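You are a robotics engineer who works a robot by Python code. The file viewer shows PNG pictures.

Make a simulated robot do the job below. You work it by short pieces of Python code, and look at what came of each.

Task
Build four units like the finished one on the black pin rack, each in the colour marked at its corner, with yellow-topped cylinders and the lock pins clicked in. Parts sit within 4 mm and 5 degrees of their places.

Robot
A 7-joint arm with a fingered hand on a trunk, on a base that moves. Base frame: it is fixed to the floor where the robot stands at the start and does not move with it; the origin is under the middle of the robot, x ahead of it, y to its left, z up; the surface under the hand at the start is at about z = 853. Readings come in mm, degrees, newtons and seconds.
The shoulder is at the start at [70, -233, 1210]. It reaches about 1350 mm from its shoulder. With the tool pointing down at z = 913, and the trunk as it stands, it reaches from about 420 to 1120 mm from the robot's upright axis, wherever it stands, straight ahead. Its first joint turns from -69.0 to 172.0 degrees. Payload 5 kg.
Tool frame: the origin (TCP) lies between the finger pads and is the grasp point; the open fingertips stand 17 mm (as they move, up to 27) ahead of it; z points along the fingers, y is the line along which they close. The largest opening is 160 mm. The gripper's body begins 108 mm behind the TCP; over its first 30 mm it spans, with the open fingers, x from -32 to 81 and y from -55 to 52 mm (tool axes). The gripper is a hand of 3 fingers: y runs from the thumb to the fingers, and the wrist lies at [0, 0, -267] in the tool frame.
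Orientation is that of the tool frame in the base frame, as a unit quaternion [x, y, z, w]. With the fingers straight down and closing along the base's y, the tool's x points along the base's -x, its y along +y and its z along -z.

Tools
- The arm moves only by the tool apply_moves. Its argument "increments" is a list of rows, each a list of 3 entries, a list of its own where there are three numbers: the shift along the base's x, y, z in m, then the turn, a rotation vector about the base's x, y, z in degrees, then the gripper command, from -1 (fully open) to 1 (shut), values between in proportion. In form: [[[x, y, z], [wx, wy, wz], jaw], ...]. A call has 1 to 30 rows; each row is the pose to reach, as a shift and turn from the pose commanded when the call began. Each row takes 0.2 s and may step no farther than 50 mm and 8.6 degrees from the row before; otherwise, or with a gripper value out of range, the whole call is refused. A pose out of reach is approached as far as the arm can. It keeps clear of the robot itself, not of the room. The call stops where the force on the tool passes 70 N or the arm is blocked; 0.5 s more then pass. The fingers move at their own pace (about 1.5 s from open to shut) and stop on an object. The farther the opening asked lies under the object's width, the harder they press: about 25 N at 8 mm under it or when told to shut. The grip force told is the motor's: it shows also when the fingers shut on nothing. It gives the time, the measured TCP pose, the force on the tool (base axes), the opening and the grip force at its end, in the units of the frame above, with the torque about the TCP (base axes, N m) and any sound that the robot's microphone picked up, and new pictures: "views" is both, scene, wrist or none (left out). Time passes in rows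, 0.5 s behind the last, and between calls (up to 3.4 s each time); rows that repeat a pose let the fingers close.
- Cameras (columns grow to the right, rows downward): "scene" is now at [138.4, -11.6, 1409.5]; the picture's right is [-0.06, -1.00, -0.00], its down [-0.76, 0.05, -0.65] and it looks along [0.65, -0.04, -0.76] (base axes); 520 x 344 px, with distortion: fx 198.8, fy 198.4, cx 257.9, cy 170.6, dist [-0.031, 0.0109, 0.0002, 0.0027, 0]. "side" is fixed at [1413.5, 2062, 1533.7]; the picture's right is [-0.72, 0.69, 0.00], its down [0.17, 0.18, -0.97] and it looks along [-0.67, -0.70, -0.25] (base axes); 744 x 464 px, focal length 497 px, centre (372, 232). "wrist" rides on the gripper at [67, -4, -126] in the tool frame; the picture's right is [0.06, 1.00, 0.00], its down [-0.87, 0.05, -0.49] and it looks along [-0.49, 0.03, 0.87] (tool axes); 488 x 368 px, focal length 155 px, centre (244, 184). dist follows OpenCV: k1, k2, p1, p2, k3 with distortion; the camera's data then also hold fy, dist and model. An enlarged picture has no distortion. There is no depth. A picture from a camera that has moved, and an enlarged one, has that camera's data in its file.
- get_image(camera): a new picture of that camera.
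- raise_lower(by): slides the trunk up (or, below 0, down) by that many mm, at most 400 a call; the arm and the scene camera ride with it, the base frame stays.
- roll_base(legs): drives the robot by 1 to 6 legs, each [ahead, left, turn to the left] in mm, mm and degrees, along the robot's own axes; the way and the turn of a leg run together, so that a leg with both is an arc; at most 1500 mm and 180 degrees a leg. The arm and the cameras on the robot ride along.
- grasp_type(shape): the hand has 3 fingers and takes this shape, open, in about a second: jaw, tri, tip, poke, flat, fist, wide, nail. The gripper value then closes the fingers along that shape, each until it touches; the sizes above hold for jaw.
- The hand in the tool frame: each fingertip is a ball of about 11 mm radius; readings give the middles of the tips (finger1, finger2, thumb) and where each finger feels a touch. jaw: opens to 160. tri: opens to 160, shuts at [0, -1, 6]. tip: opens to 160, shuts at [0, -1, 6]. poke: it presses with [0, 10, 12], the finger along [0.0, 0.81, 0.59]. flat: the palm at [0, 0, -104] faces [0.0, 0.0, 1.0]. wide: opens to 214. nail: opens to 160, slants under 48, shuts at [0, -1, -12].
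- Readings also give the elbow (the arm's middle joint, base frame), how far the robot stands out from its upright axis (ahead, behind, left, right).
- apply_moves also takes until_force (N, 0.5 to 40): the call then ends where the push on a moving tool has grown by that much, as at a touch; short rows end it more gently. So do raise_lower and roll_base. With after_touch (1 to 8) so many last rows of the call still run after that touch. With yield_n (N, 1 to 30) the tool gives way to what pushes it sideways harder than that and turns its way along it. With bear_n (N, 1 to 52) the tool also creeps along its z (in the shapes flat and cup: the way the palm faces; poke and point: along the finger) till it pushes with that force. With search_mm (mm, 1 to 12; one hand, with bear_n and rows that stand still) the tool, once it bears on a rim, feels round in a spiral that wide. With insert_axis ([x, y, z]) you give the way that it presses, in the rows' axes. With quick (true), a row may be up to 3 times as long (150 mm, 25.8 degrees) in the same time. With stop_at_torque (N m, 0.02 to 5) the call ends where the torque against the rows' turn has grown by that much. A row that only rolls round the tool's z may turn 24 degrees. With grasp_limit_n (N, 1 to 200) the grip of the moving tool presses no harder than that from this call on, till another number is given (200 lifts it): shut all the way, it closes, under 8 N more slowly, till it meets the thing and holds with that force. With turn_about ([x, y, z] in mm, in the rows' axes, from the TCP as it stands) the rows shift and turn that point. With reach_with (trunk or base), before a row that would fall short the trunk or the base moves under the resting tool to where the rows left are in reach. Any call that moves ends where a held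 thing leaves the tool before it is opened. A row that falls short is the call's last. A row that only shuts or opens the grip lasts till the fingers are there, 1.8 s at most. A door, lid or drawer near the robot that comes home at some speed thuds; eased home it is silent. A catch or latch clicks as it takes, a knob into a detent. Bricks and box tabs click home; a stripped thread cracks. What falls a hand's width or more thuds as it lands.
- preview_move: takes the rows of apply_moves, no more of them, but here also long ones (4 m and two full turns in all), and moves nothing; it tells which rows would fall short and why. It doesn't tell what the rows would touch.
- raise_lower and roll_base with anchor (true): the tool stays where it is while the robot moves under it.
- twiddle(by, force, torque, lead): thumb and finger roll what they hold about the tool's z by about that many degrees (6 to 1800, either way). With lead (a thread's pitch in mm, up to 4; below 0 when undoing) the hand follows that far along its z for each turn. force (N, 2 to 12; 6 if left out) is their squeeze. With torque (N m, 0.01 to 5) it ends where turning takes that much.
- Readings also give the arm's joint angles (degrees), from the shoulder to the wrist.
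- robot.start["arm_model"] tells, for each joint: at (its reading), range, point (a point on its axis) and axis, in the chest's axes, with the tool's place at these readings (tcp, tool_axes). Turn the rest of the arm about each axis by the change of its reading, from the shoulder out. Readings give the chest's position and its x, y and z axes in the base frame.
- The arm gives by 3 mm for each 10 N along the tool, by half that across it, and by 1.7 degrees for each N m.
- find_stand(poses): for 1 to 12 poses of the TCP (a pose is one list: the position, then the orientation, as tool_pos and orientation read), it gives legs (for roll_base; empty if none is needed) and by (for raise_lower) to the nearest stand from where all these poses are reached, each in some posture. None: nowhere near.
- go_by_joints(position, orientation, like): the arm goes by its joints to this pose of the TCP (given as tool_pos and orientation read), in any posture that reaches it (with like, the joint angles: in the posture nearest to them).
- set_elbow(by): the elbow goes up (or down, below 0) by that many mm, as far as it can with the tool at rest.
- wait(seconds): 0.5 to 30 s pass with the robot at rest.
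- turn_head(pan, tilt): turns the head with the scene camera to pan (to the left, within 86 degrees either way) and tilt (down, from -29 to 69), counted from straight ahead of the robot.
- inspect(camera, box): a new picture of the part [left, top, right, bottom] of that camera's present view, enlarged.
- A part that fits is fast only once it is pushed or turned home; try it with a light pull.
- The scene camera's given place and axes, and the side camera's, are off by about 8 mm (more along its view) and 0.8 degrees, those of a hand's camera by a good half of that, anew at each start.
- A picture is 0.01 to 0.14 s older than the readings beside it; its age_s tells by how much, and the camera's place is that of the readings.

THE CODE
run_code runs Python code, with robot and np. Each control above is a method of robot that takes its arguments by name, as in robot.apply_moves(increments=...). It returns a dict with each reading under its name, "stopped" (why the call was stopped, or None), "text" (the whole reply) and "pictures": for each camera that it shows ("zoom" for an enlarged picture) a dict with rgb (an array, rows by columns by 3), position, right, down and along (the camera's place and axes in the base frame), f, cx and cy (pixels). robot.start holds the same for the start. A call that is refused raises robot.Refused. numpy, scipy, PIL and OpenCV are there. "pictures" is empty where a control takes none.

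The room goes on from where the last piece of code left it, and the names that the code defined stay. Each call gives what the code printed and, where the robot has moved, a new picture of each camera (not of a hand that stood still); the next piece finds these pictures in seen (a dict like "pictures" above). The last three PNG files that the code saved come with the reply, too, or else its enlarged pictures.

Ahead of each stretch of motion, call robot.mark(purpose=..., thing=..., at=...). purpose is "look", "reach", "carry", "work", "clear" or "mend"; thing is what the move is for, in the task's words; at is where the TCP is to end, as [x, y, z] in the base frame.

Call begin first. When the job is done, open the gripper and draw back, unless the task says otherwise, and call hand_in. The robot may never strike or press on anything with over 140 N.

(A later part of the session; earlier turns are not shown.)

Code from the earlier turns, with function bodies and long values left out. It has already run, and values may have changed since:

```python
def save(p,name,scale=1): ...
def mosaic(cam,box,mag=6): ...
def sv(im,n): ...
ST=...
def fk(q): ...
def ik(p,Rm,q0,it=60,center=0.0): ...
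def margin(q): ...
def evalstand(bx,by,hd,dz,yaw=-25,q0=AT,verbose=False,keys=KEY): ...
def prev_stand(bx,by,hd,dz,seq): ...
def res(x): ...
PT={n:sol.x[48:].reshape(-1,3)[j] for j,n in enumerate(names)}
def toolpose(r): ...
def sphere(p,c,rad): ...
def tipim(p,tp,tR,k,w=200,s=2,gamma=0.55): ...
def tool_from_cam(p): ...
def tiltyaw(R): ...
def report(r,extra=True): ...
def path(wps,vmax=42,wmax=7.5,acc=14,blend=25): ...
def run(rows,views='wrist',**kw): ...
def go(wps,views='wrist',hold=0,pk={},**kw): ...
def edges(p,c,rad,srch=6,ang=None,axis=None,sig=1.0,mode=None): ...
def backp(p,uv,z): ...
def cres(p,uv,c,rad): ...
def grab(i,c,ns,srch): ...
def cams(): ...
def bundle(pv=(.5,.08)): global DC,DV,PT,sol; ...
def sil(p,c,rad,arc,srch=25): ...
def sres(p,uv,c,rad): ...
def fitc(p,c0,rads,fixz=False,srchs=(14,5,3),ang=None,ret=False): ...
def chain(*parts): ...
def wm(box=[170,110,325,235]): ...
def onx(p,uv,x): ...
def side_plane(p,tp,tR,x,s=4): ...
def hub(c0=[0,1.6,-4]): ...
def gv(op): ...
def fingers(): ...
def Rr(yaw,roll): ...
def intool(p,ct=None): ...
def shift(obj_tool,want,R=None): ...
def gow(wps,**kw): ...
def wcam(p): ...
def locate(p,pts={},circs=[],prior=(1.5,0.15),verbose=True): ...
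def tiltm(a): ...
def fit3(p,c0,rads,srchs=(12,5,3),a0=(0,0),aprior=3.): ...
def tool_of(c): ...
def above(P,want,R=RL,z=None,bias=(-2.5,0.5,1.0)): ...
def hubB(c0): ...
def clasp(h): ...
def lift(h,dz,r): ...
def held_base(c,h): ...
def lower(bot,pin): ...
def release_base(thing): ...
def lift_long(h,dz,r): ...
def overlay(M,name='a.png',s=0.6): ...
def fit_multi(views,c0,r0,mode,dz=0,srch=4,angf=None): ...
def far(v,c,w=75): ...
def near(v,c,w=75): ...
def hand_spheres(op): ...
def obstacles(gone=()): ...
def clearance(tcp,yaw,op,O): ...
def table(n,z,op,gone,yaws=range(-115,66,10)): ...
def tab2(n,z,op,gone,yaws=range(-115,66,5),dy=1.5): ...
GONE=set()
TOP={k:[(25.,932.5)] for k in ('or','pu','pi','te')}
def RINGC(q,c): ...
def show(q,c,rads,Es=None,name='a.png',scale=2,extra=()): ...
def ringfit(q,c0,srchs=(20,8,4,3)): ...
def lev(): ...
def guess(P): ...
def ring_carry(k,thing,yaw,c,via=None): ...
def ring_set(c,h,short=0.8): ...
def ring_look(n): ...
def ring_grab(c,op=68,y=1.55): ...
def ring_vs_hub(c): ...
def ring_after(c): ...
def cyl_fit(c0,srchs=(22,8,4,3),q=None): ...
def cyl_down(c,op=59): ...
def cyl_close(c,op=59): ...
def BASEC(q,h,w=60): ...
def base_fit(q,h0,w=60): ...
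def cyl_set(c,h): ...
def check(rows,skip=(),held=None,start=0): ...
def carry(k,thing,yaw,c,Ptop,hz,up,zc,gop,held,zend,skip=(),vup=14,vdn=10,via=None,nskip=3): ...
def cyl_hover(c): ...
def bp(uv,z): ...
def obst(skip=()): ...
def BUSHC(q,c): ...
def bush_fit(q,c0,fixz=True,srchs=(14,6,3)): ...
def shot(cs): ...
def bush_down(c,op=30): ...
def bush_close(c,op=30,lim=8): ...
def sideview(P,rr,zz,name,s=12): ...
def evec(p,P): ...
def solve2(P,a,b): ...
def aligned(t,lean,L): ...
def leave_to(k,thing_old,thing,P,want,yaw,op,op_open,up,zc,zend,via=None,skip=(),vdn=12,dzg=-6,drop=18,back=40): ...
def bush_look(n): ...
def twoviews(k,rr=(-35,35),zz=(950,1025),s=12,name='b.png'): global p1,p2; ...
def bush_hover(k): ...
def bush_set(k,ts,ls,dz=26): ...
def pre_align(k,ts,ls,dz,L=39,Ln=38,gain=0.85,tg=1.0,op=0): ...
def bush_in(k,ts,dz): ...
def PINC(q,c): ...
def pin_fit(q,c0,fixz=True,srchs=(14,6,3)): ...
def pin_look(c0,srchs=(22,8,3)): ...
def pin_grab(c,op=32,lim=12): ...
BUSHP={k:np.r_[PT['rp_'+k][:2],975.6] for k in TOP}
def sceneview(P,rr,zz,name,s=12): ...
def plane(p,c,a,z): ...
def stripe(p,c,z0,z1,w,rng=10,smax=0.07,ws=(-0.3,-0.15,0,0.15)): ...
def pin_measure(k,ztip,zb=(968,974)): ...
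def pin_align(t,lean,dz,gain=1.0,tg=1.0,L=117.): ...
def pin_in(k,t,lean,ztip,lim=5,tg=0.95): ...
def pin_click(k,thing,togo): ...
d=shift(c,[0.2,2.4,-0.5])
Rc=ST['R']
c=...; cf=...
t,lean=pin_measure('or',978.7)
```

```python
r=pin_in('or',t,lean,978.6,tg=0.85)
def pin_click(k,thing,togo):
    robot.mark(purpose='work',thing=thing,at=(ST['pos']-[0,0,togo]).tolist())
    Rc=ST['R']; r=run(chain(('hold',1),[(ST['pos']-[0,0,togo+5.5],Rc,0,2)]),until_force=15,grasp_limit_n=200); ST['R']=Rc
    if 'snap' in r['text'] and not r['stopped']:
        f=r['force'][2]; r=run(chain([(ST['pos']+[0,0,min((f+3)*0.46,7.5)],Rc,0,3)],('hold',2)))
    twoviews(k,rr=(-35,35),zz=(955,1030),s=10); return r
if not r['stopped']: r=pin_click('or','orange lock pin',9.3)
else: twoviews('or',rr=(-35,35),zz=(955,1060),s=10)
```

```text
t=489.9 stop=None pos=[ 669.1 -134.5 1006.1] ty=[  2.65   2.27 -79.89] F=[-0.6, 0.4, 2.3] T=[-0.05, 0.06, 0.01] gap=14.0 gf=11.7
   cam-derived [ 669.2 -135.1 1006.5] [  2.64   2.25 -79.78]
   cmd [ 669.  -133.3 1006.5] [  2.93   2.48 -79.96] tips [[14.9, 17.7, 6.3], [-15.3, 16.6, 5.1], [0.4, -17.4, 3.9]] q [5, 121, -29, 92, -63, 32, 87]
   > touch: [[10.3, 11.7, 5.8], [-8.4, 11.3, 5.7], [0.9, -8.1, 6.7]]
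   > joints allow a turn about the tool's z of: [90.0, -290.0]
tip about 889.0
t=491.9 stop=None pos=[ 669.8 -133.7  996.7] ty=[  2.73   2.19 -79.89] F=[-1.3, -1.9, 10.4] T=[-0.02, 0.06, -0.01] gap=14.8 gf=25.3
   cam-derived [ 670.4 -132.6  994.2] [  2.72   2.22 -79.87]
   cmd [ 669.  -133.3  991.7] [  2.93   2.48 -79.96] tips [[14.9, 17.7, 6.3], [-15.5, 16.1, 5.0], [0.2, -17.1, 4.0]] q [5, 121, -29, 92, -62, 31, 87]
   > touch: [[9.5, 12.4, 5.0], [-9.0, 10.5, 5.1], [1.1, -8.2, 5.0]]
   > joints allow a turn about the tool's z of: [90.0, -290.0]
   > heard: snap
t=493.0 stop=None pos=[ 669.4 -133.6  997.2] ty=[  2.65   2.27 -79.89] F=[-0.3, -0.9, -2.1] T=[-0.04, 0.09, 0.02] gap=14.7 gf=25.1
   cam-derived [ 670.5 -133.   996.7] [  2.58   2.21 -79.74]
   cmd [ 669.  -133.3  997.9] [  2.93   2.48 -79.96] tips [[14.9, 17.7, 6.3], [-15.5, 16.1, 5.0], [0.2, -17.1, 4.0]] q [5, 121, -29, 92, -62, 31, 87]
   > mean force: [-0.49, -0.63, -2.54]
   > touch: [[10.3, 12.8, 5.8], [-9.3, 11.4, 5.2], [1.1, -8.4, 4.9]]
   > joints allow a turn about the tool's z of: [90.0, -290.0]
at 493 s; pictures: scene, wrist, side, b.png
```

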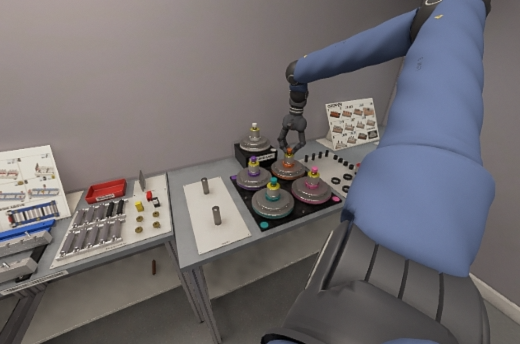

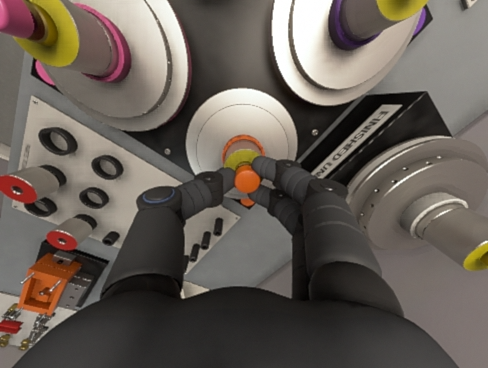

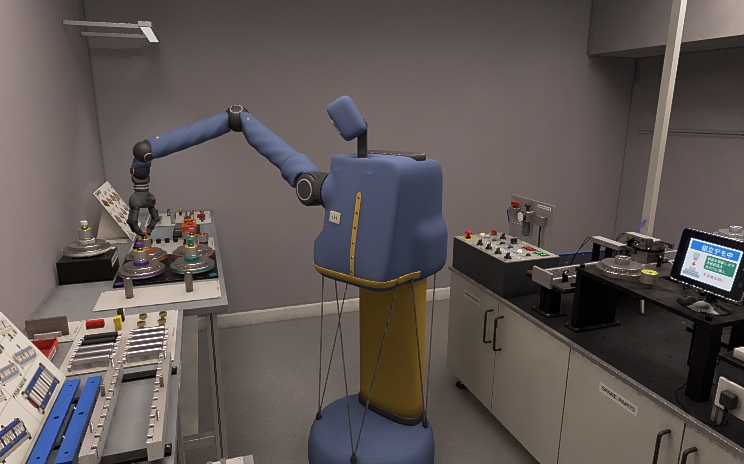

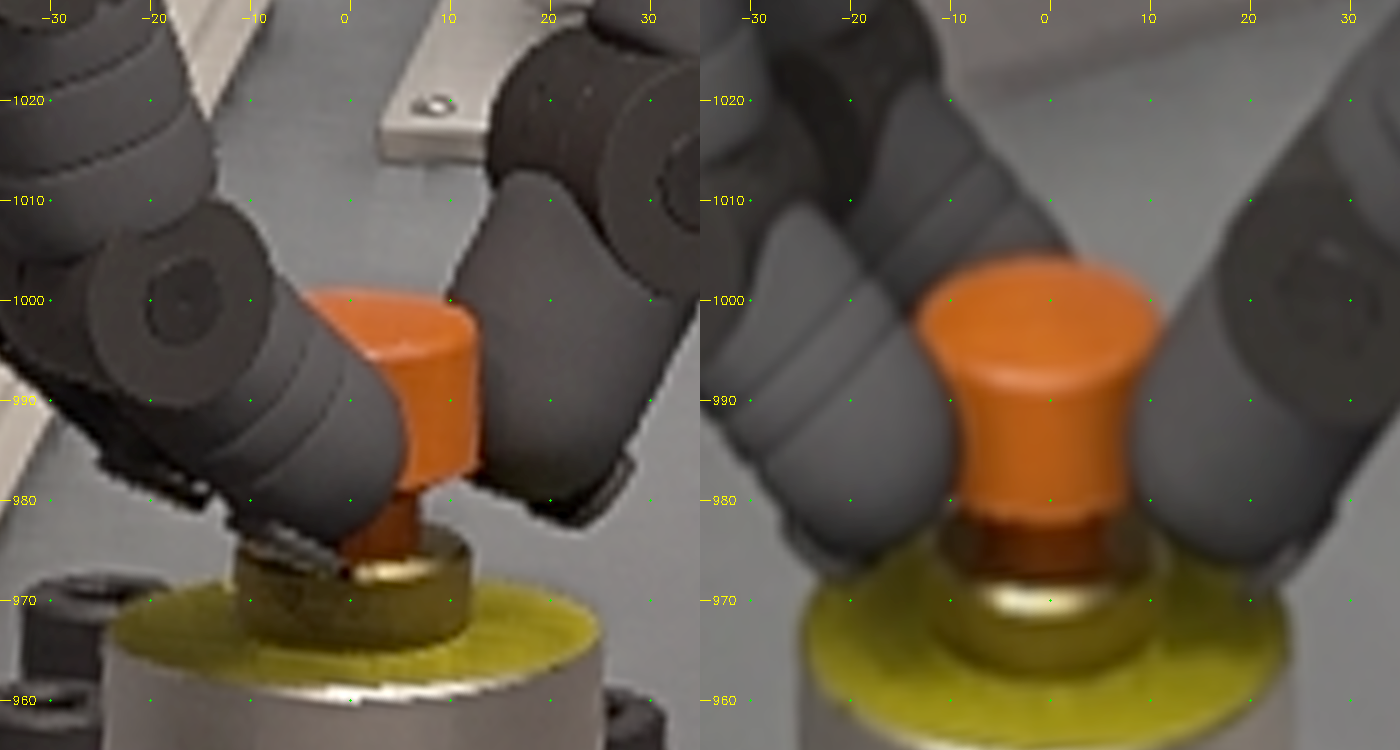

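```python
TOP['or'].append((12.5,997.7))
p0=ST['pos'].copy(); E=np.array([610.,-40,1160]); R=Rr(-80,0)
rows=chain(('grip',36),[(p0+[0,0,50],ST['R'],50,25),(p0+[-15,25,115],R,120),(E,R,160)])
if check(rows,start=3)>5:
    robot.mark(purpose='clear',thing='orange lock pin',at=E.tolist()); run(rows)
    ims=[]
    for P,dz in [(PT['F_top'],80)]+[(PT['rp_'+k],0) for k in ('pu','or','te','pi')]:
        p,im=sideview(P,(-45,45),(885+dz,1010+dz),None,s=4); ims.append(im)
    ims2=[sceneview(P,(-45,45),(885+dz,1010+dz),None,s=4)[1] for P,dz in [(PT['F_top'],80)]+[(PT['rp_'+k],0) for k in ('pu','or','te','pi')]]
    sv(np.vstack([np.hstack(ims),np.hstack(ims2)]),'b.png')
    save(mosaic('scene',[215,110,400,245]),'a.png',1.4)
```

```text
rows 10 clear (np.float64(27.2), 'u_or', 3, 'hand')
t=496.3 stop=None pos=[ 611.1  -40.2 1159.8] ty=[ -0.41   0.05 -79.93] F=[-0.3, -0.6, 0.2] T=[-0.02, 0.0, 0.01] gap=156.2 gf=0.0
   cam-derived [ 612.7  -41.1 1160.6] [ -0.55   0.06 -79.88]
   cmd [ 610.  -40. 1160.] [  0.  -0. -80.] tips [[14.6, 85.6, 7.8], [-14.5, 84.2, 6.3], [1.2, -89.3, 6.6]] q [12, 134, -25, 103, -71, 40, 91]
   > joints allow a turn about the tool's z of: [80.0, -270.0]
at 496 s; pictures: scene, wrist, side, b.png, a.png
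```

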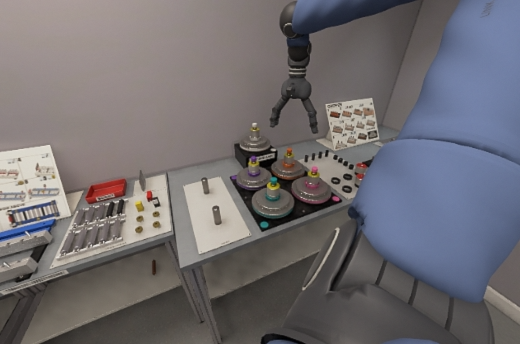

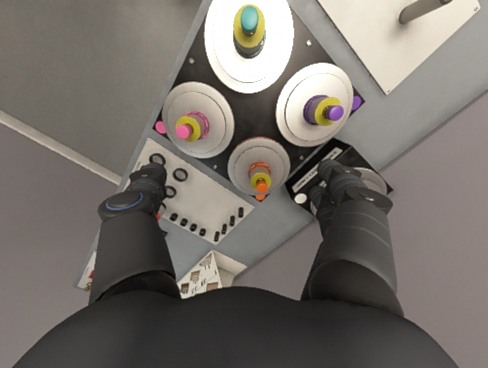

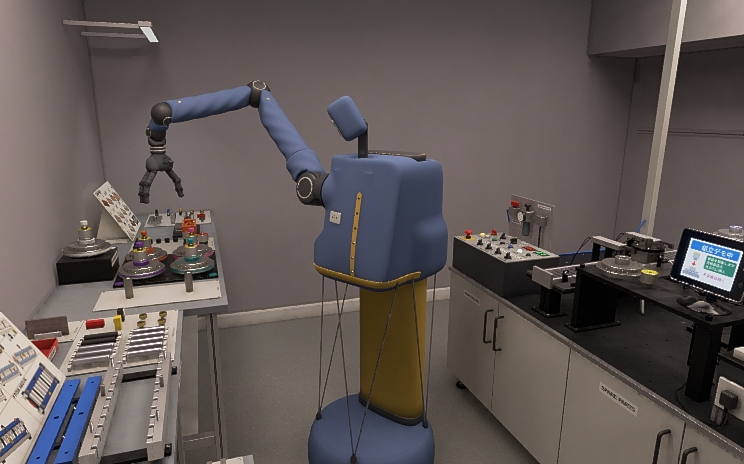

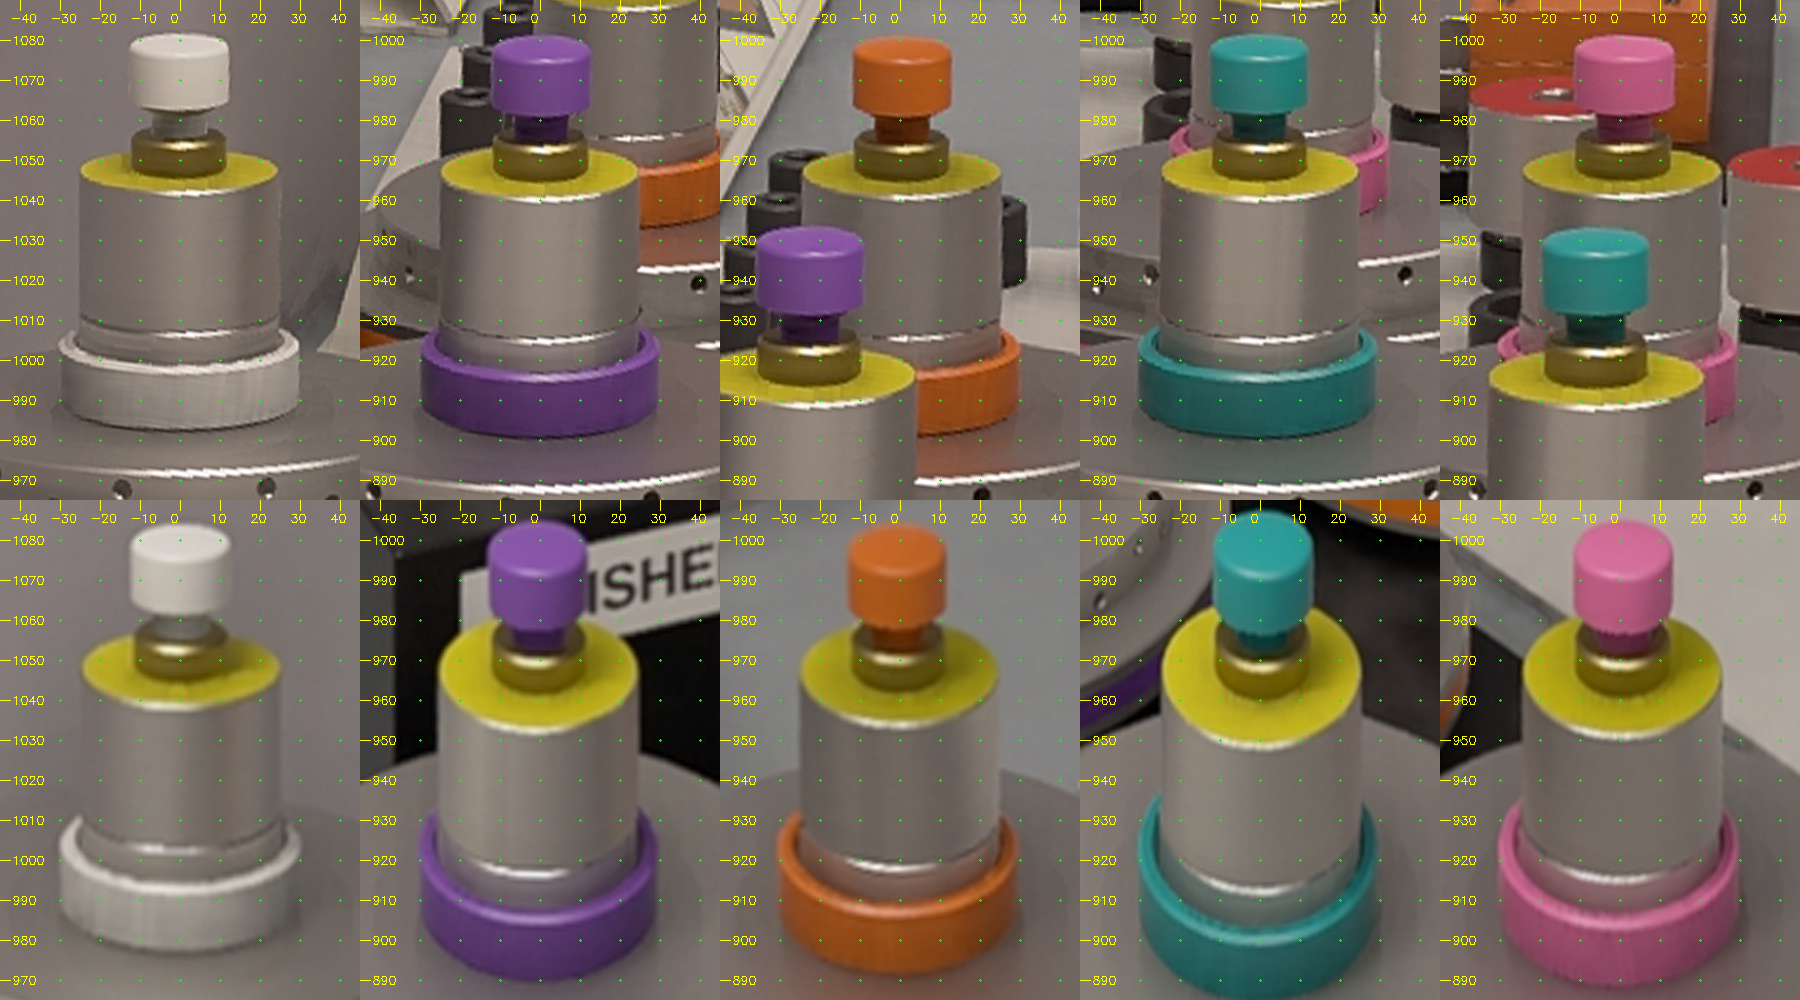

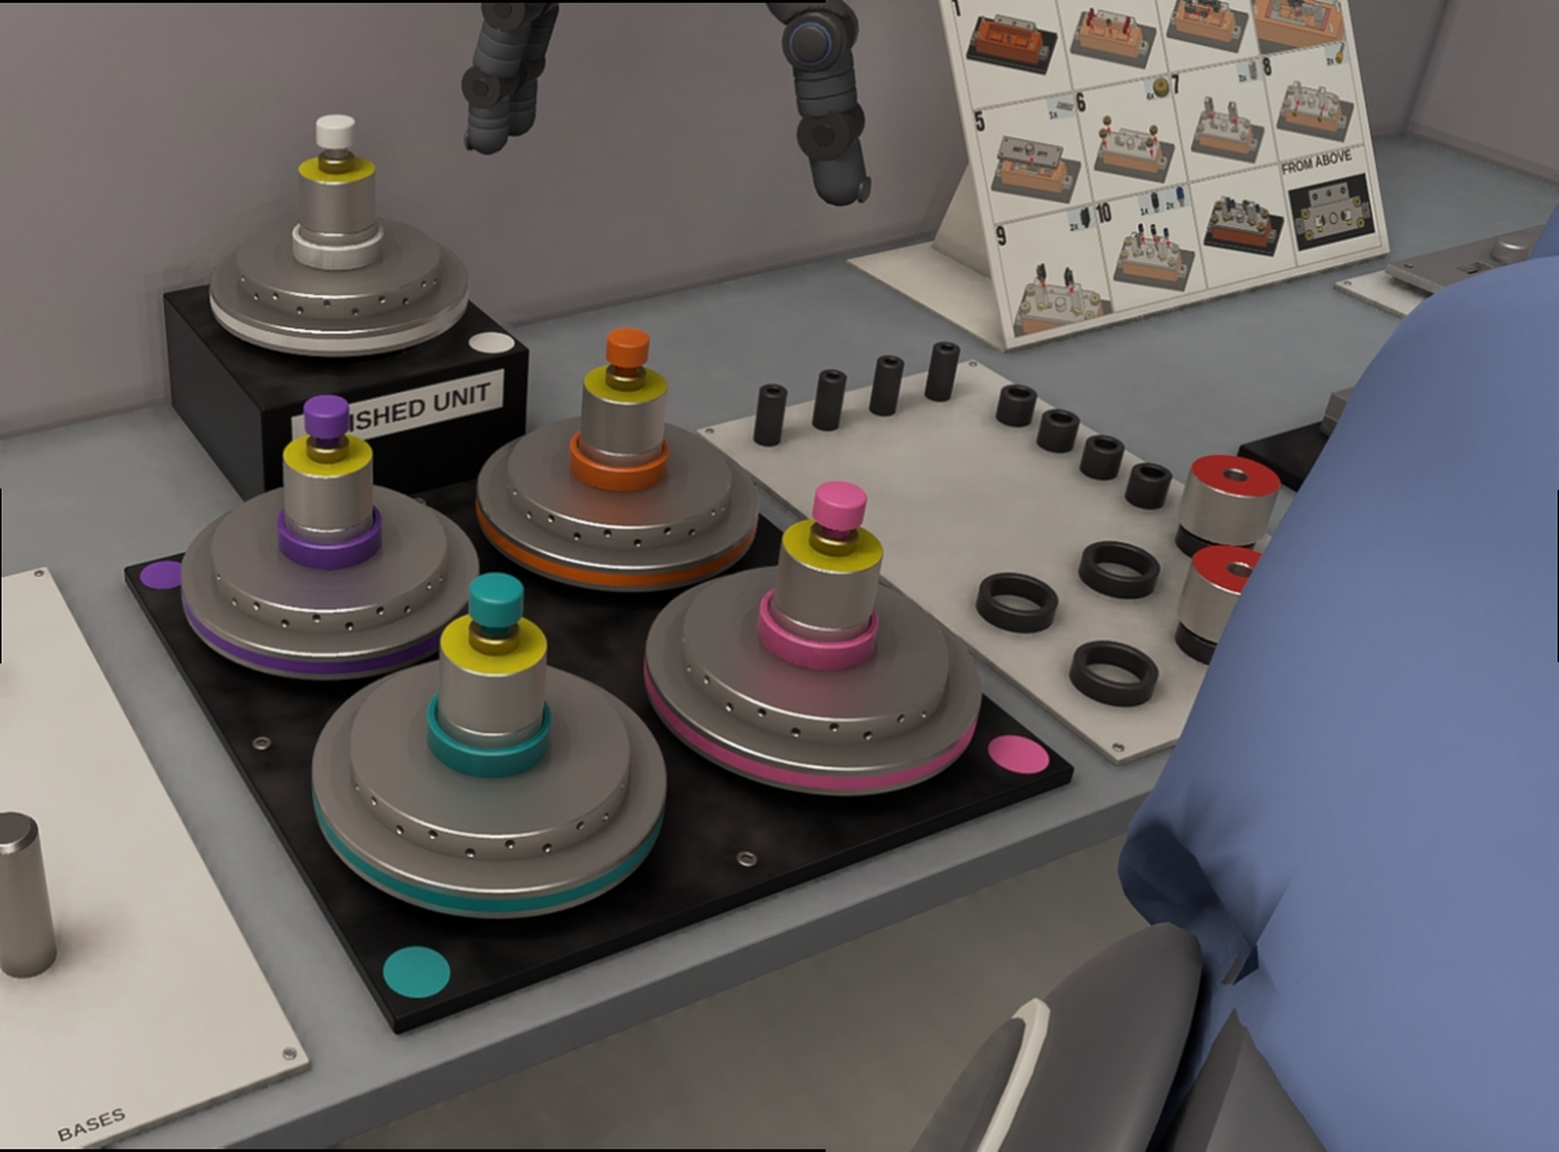

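Request:
hand_in()

```text
Handed in.
```

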